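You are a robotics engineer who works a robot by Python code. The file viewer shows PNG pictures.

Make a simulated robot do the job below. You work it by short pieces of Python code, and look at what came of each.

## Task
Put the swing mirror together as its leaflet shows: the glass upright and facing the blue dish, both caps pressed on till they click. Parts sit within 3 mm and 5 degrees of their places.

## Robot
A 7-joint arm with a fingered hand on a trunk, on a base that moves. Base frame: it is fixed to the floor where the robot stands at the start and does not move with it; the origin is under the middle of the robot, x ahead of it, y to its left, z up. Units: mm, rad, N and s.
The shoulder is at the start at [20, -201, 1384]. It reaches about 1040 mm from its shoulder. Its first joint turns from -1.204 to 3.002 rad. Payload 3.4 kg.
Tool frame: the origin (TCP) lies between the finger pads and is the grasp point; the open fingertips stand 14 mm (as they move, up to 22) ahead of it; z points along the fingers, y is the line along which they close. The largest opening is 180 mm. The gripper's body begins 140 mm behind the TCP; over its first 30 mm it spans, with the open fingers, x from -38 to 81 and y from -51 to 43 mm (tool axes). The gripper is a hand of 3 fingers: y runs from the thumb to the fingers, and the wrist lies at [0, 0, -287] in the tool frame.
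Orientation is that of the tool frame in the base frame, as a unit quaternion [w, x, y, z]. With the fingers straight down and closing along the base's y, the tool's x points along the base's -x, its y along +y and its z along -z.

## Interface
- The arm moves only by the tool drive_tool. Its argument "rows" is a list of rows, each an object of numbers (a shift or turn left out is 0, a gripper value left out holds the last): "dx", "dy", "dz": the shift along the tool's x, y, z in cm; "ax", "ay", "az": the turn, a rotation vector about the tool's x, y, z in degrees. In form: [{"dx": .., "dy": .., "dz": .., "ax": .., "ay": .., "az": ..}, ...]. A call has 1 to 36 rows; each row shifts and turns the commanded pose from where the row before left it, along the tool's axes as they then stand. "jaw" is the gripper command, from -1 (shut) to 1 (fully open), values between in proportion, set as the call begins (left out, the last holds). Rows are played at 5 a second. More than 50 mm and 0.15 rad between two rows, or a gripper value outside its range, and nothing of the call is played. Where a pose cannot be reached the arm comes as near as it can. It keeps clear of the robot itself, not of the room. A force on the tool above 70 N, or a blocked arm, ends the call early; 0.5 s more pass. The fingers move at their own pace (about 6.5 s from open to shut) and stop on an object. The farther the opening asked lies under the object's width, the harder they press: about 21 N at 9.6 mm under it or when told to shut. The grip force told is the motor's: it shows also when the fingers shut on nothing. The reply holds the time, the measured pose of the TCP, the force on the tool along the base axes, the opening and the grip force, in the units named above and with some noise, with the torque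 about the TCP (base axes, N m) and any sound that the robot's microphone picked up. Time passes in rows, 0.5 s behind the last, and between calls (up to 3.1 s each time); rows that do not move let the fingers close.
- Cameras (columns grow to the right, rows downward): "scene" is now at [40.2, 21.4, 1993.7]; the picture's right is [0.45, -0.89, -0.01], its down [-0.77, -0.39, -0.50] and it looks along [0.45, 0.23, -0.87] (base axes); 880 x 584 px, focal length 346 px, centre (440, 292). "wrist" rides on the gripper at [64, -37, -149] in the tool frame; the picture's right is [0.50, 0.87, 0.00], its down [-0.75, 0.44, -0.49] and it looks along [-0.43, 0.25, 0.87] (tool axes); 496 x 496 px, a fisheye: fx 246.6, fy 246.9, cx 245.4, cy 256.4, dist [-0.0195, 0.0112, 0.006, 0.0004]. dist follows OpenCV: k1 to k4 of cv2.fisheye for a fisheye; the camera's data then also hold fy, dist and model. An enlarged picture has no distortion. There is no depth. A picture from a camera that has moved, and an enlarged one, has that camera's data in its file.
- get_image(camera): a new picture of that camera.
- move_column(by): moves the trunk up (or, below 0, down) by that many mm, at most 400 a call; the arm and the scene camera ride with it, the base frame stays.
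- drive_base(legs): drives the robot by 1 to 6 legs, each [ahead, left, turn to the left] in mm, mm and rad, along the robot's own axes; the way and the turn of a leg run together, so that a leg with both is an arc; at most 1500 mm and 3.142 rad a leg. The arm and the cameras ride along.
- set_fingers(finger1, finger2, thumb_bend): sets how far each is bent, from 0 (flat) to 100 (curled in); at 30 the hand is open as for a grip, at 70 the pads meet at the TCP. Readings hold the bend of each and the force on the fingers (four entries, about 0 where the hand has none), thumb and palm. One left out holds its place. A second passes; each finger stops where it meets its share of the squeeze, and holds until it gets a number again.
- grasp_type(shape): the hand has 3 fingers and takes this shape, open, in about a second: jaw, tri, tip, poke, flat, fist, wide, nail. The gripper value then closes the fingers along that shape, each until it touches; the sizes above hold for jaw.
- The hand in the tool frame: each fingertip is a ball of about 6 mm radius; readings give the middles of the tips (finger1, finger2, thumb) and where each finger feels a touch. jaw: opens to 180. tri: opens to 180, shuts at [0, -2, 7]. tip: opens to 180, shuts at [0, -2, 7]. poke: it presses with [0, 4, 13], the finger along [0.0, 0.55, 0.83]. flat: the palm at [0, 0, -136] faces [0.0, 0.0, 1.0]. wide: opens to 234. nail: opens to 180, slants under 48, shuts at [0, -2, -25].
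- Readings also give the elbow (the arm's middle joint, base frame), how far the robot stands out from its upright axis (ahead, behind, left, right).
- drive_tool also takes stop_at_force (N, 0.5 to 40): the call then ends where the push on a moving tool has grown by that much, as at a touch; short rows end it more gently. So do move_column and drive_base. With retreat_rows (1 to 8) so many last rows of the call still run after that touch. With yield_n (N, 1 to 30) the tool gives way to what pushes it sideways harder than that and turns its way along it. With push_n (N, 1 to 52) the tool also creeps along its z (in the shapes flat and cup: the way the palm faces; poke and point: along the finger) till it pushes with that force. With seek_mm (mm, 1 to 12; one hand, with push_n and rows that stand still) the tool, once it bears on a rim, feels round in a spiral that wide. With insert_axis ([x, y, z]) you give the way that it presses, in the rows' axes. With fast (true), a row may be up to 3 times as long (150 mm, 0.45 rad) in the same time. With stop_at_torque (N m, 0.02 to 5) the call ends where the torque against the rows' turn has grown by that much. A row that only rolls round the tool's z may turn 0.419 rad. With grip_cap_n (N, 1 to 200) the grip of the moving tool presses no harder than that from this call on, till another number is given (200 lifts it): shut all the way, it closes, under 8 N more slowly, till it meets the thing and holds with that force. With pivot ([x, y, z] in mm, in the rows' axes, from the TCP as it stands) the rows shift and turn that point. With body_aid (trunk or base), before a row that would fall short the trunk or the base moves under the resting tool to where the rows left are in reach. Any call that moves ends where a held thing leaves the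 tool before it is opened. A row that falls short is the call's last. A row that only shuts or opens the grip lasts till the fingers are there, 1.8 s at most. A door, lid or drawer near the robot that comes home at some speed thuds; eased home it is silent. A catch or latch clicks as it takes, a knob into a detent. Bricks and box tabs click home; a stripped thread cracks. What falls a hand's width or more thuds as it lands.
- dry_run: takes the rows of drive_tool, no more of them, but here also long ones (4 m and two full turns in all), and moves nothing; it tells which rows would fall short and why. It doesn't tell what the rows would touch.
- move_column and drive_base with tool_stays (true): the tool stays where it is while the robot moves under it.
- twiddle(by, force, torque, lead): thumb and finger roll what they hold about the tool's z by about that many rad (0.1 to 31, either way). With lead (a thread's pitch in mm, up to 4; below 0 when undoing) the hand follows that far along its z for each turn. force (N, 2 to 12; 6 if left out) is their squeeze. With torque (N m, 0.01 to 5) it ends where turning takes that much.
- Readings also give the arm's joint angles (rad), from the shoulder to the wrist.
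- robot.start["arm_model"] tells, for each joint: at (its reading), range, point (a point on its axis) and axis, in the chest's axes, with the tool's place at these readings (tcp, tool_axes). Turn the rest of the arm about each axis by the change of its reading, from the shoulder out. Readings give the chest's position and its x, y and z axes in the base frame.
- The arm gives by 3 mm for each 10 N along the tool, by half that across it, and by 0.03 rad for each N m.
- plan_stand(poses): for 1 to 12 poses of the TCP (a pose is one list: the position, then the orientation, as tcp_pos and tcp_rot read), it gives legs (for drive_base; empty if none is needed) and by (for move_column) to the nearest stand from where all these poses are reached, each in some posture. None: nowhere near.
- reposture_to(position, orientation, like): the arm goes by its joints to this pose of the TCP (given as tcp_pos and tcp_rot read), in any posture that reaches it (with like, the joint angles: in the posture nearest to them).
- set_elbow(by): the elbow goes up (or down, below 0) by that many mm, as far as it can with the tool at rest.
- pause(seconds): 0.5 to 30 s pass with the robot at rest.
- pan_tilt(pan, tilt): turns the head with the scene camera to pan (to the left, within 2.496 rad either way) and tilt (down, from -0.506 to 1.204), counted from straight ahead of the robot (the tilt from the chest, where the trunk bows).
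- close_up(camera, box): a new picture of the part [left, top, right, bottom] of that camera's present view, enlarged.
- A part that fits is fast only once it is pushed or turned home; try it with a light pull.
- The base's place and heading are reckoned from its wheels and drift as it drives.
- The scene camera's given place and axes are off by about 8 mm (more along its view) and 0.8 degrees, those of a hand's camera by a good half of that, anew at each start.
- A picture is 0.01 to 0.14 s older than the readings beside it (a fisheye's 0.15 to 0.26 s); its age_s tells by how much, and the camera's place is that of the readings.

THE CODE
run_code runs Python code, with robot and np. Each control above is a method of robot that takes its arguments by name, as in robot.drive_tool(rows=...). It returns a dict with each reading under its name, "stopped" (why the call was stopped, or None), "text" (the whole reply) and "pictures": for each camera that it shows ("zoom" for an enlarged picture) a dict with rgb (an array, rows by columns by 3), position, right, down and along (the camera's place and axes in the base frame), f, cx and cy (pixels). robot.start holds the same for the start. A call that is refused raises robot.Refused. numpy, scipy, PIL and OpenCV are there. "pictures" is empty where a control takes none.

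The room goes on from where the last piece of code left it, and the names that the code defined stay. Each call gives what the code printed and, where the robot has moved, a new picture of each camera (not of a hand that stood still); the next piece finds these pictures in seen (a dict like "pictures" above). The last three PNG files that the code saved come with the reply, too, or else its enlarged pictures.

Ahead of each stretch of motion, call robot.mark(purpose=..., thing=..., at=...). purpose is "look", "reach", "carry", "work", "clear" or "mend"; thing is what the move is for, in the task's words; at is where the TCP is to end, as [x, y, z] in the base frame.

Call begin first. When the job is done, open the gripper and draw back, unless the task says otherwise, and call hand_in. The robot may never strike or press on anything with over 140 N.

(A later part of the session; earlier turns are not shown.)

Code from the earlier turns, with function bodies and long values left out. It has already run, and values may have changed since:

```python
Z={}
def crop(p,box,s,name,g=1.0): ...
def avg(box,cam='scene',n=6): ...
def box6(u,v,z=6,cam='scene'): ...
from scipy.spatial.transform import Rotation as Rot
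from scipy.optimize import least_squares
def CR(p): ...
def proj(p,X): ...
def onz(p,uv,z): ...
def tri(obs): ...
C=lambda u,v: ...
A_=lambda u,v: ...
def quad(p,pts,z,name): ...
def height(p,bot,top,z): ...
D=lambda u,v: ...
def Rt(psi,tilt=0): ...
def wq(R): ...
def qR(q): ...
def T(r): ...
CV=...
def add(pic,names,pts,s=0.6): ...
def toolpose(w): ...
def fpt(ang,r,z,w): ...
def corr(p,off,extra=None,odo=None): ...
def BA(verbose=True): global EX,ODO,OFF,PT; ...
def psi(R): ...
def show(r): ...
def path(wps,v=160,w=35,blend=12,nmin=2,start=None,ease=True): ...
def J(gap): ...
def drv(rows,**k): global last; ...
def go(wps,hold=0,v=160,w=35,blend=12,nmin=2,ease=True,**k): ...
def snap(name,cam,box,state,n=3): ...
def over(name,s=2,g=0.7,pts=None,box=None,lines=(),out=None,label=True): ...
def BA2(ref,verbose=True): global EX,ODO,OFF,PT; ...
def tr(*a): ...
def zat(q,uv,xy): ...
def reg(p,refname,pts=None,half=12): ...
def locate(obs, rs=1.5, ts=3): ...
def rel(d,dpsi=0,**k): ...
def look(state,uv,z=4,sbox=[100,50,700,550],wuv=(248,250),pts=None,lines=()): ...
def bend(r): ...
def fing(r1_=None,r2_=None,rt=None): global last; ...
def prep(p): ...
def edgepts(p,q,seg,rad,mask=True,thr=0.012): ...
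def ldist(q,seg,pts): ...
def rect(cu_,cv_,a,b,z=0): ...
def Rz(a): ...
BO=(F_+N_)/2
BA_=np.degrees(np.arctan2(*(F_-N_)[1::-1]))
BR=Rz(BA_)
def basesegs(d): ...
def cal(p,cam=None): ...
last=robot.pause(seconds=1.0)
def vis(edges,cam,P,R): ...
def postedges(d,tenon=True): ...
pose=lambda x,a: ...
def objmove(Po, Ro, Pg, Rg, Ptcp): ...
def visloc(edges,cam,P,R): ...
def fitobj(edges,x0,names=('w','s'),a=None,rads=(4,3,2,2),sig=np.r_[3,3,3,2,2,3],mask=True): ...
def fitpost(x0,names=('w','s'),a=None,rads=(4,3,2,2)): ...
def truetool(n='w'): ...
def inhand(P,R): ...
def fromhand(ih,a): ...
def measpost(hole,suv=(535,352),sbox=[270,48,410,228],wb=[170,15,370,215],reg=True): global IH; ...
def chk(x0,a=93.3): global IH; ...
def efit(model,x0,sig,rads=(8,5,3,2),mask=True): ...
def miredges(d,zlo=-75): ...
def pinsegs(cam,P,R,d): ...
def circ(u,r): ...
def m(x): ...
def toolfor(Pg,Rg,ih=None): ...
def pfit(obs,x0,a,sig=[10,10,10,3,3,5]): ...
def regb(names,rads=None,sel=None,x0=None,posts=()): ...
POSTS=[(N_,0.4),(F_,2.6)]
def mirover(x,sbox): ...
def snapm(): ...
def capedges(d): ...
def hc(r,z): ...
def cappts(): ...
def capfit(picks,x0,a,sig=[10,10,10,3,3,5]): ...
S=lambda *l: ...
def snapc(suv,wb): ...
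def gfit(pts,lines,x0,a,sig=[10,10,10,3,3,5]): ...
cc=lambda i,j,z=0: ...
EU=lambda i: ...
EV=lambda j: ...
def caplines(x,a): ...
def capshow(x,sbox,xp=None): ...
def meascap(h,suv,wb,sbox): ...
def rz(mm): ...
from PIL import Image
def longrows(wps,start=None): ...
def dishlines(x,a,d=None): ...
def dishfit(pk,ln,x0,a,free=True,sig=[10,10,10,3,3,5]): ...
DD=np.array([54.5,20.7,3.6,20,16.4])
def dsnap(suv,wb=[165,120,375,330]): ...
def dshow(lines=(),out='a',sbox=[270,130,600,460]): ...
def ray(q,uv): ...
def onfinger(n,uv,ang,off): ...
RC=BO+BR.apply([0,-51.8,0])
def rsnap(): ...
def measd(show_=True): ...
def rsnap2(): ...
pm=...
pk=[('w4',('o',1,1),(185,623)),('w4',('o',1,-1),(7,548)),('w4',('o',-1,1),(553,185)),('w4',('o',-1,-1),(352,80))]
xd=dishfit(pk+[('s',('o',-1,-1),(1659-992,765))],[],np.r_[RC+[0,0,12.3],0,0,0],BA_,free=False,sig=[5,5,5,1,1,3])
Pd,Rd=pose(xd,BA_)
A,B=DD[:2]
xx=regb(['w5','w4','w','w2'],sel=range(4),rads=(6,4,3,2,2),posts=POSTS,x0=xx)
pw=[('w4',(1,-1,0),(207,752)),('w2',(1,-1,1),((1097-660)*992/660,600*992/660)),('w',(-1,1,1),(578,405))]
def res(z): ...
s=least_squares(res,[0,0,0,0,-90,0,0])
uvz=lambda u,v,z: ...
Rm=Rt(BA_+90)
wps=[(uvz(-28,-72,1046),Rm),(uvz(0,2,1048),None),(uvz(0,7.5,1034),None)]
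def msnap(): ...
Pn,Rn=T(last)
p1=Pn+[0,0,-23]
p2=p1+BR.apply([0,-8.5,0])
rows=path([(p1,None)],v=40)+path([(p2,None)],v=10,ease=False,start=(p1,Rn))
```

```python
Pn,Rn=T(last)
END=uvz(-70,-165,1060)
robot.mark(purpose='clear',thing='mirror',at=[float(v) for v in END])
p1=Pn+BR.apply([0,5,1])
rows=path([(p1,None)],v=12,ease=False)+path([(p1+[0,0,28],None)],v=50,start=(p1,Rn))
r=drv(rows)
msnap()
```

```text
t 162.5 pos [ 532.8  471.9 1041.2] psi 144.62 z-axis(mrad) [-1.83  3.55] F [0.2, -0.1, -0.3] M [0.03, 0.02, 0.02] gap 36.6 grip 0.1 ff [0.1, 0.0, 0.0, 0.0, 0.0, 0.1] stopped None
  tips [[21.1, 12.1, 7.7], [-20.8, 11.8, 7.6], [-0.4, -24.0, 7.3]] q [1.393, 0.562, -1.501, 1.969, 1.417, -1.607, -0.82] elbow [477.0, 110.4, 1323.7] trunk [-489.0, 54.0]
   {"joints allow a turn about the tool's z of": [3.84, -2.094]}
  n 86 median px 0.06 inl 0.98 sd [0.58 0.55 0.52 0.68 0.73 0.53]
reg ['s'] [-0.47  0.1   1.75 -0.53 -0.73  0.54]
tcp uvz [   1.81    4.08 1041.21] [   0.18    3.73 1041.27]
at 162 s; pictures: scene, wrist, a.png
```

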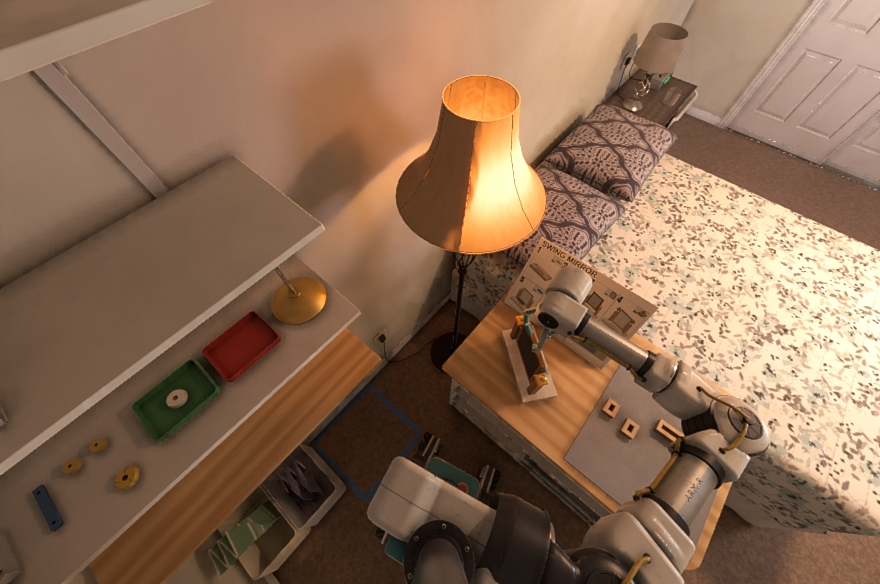

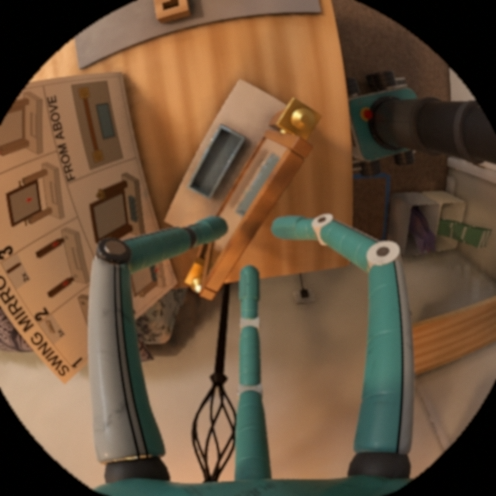

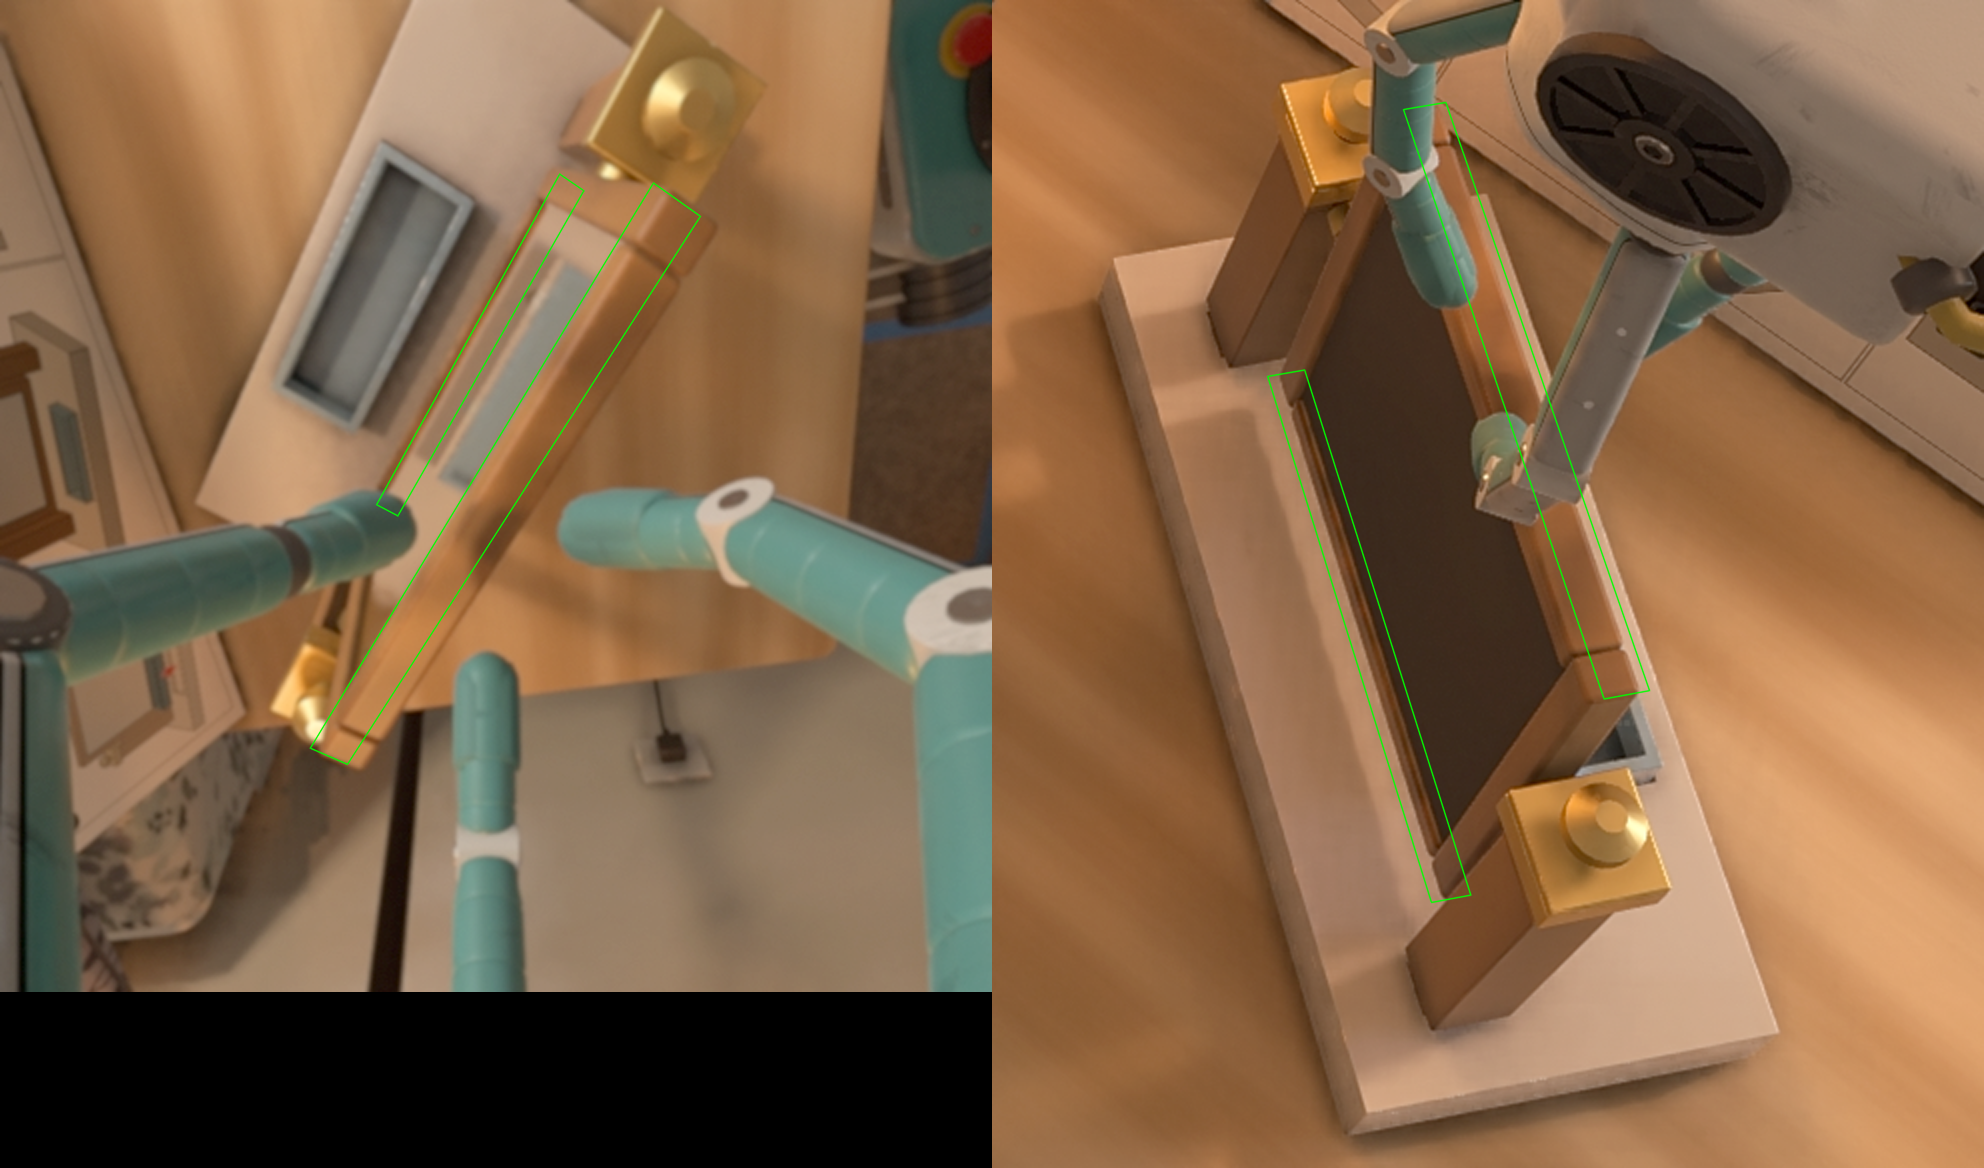

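```python
Pn,Rn=T(last)
END=uvz(-70,-175,1065)
robot.mark(purpose='clear',thing='mirror',at=[float(v) for v in END])
rows=path([(Pn+BR.apply([-8,-25,18]),None),(END,None)],v=130)
print(robot.dry_run(rows=rows)['text'])
r=drv(rows,jaw=J(100))
msnap()
snap('all','s',[420,220,780,580],0,2); over('all',1.5,0.8,out='b')
snap('w','w',[210,200,400,390],0,2); im=np.zeros((1168,992*2,3),np.uint8); im[:992,:992]=over('w',2,0.7); im[:,992:]=over('s',2,0.7,box=[200,0,696,584]); Image.fromarray(im).save('c.png')
```

```text
every row is in reach
fingertips at the last pose, as now bent (base frame): [[615.0, 300.0, 1060.0], [640.0, 334.0, 1060.0], [657.0, 296.0, 1060.0]]
t 165.0 pos [ 636.6  309.6 1067.6] psi 144.62 z-axis(mrad) [-1.83  3.55] F [-0.4, -0.1, 0.1] M [0.04, -0.03, 0.03] gap 99.5 grip 0.0 ff [0.0, 0.1, 0.1, 0.0, 0.0, 0.0] stopped None
  tips [[49.5, 27.8, 6.8], [-48.7, 28.1, 6.8], [0.2, -56.3, 7.2]] q [1.417, 0.867, -1.44, 1.869, 1.477, -1.614, -1.227] elbow [442.5, -2.2, 1346.6] trunk [-489.0, 54.0]
   {"joints allow a turn about the tool's z of": [4.189, -1.745]}
  n 90 median px 0.02 inl 0.98 sd [0.58 0.54 0.51 0.67 0.73 0.52]
reg ['s'] [-0.42  0.04  1.77 -0.75 -0.82  0.73]
tcp uvz [ -70.89 -174.33 1067.61] [ -71.39 -174.73 1067.96]
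at 165 s; pictures: scene, wrist, a.png, b.png, c.png
```

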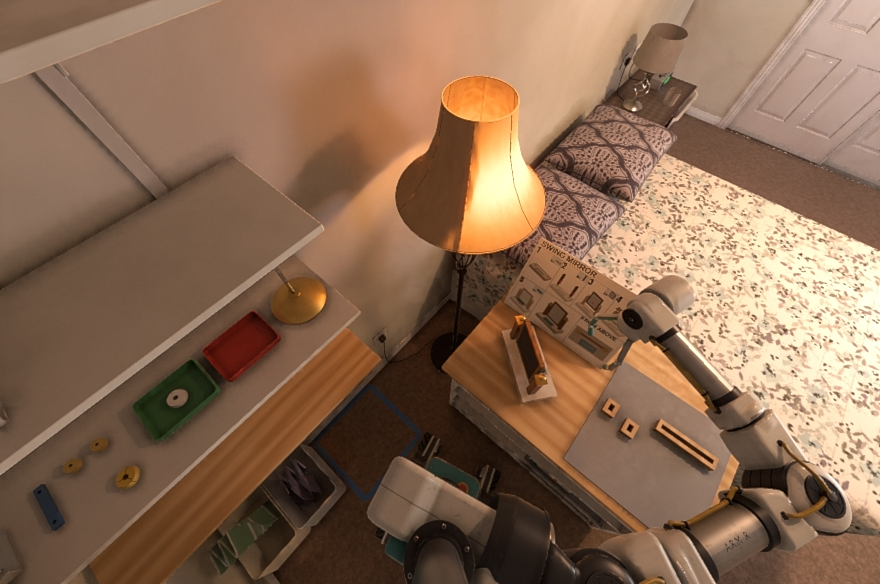

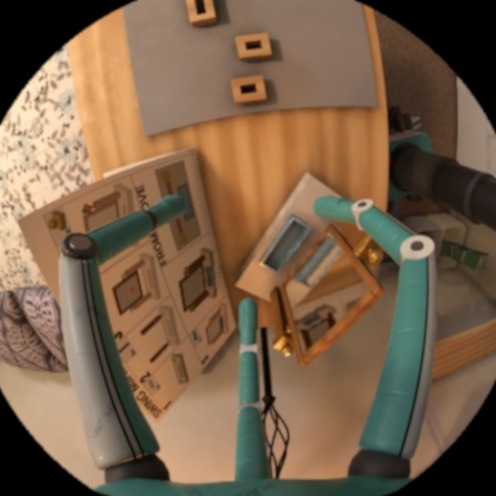

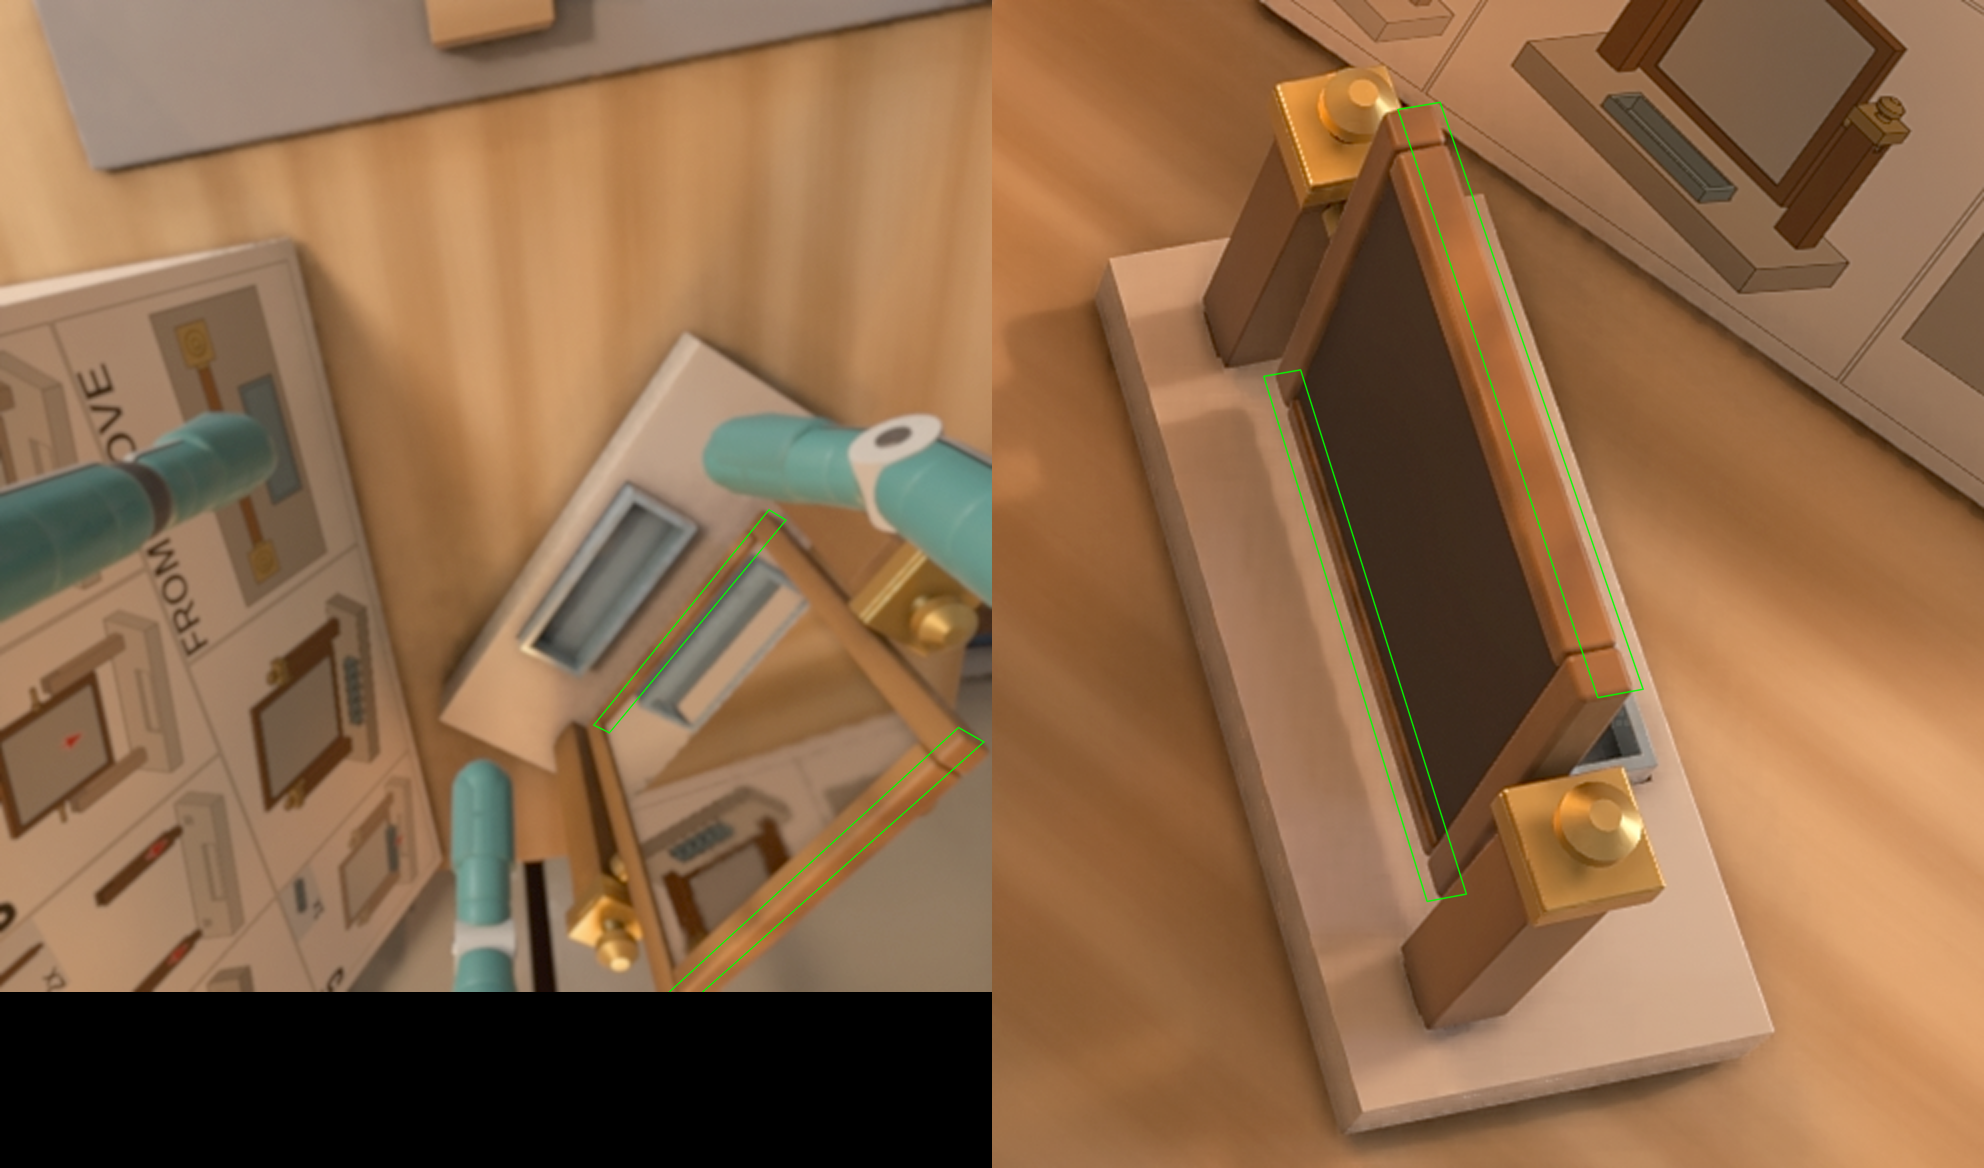

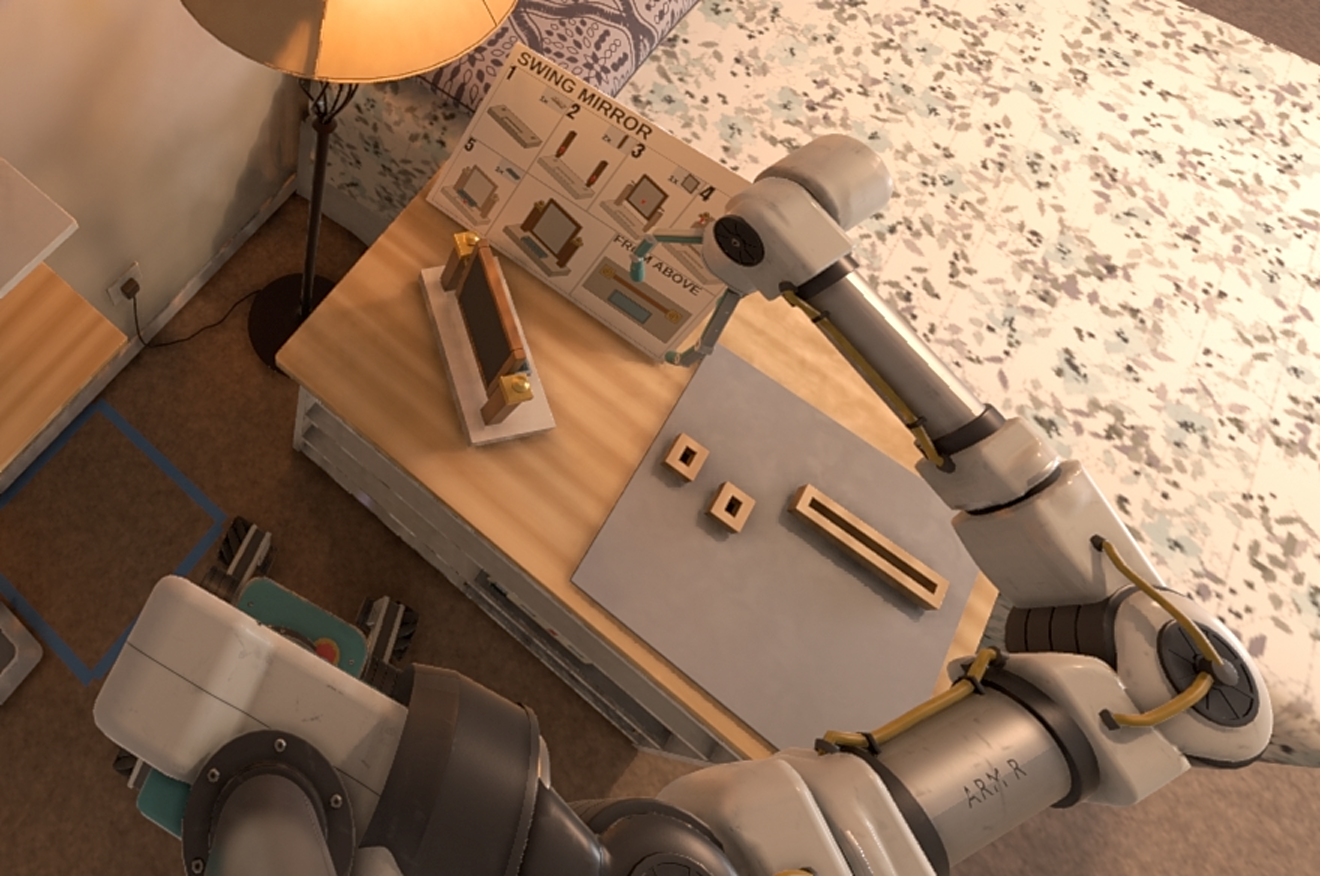

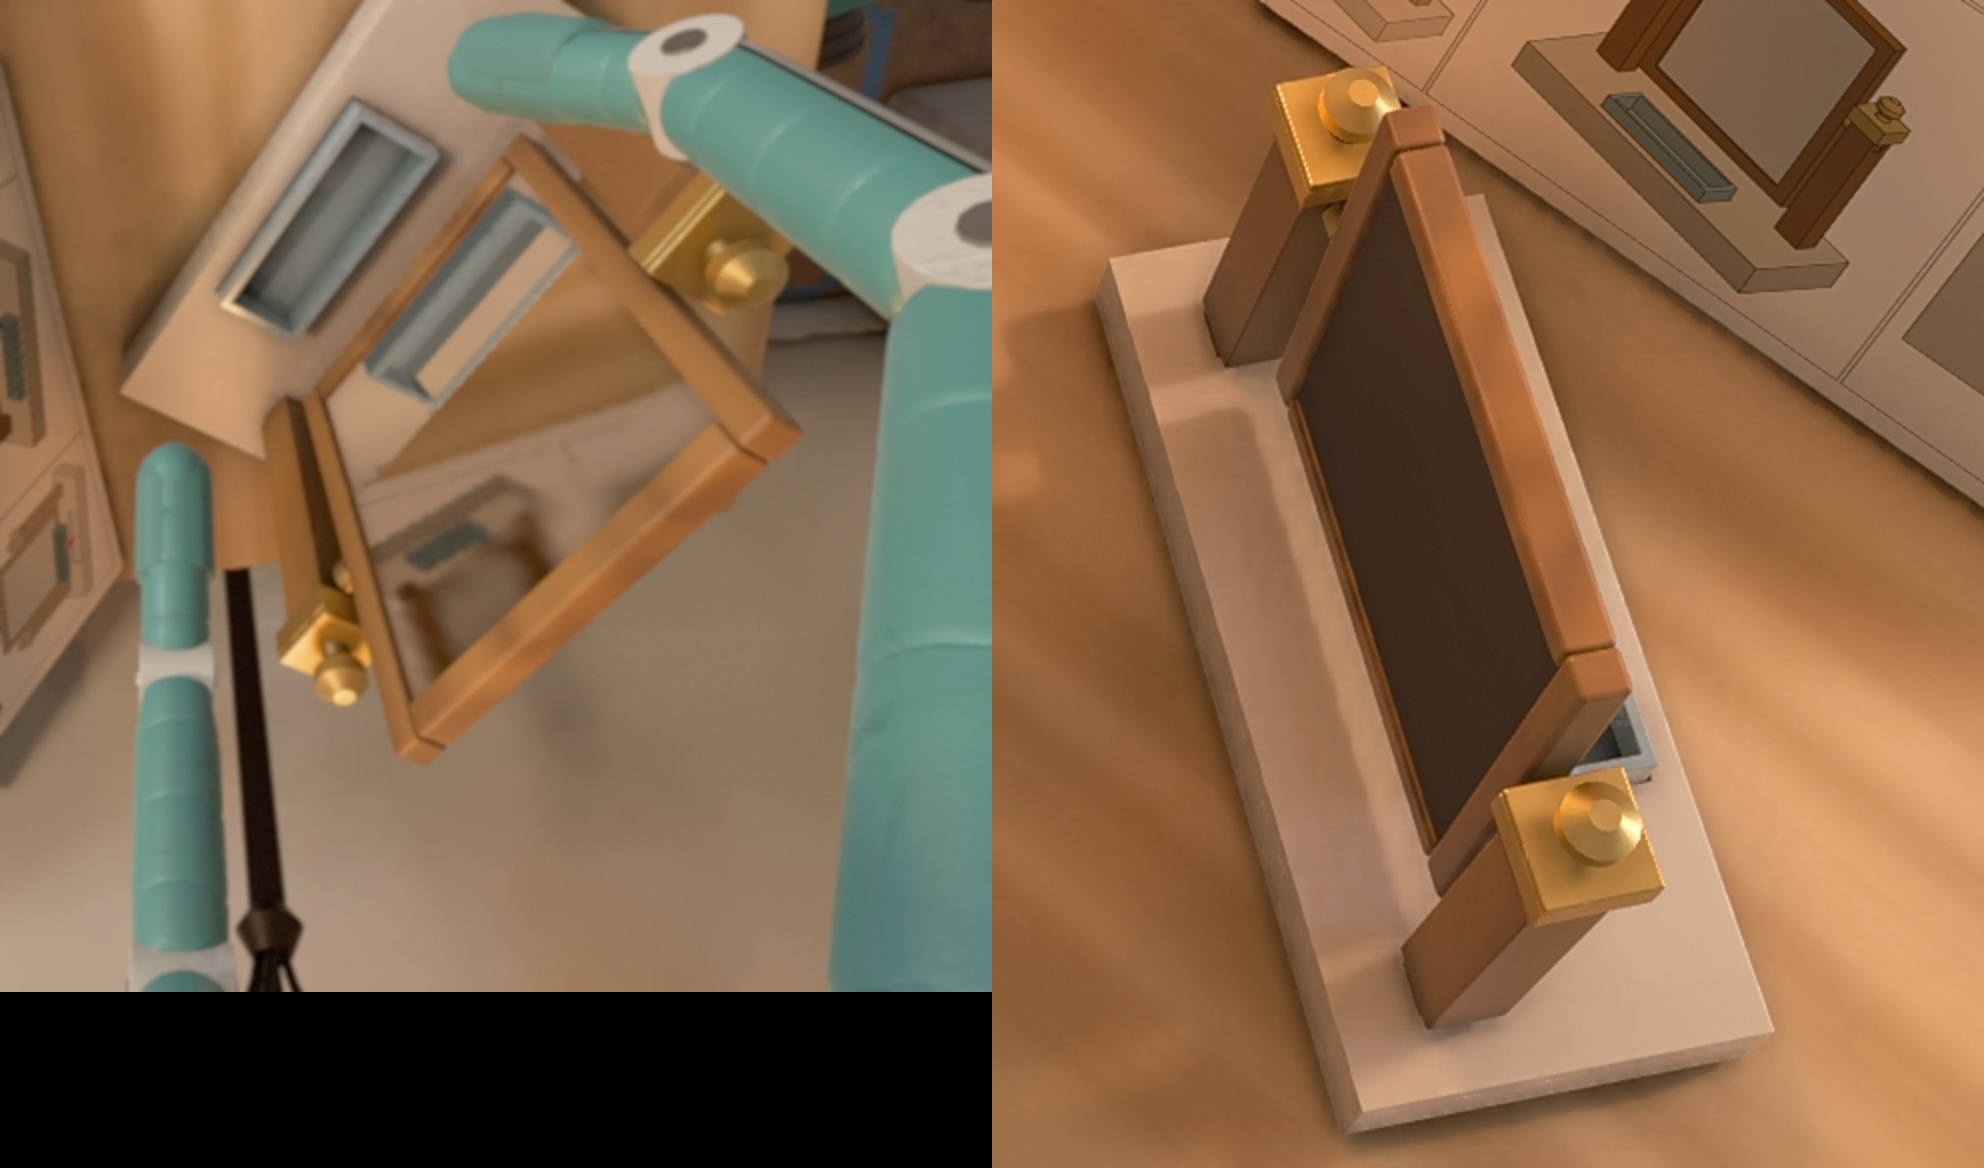

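Request:
hand_in()

```text
Handed in.
```

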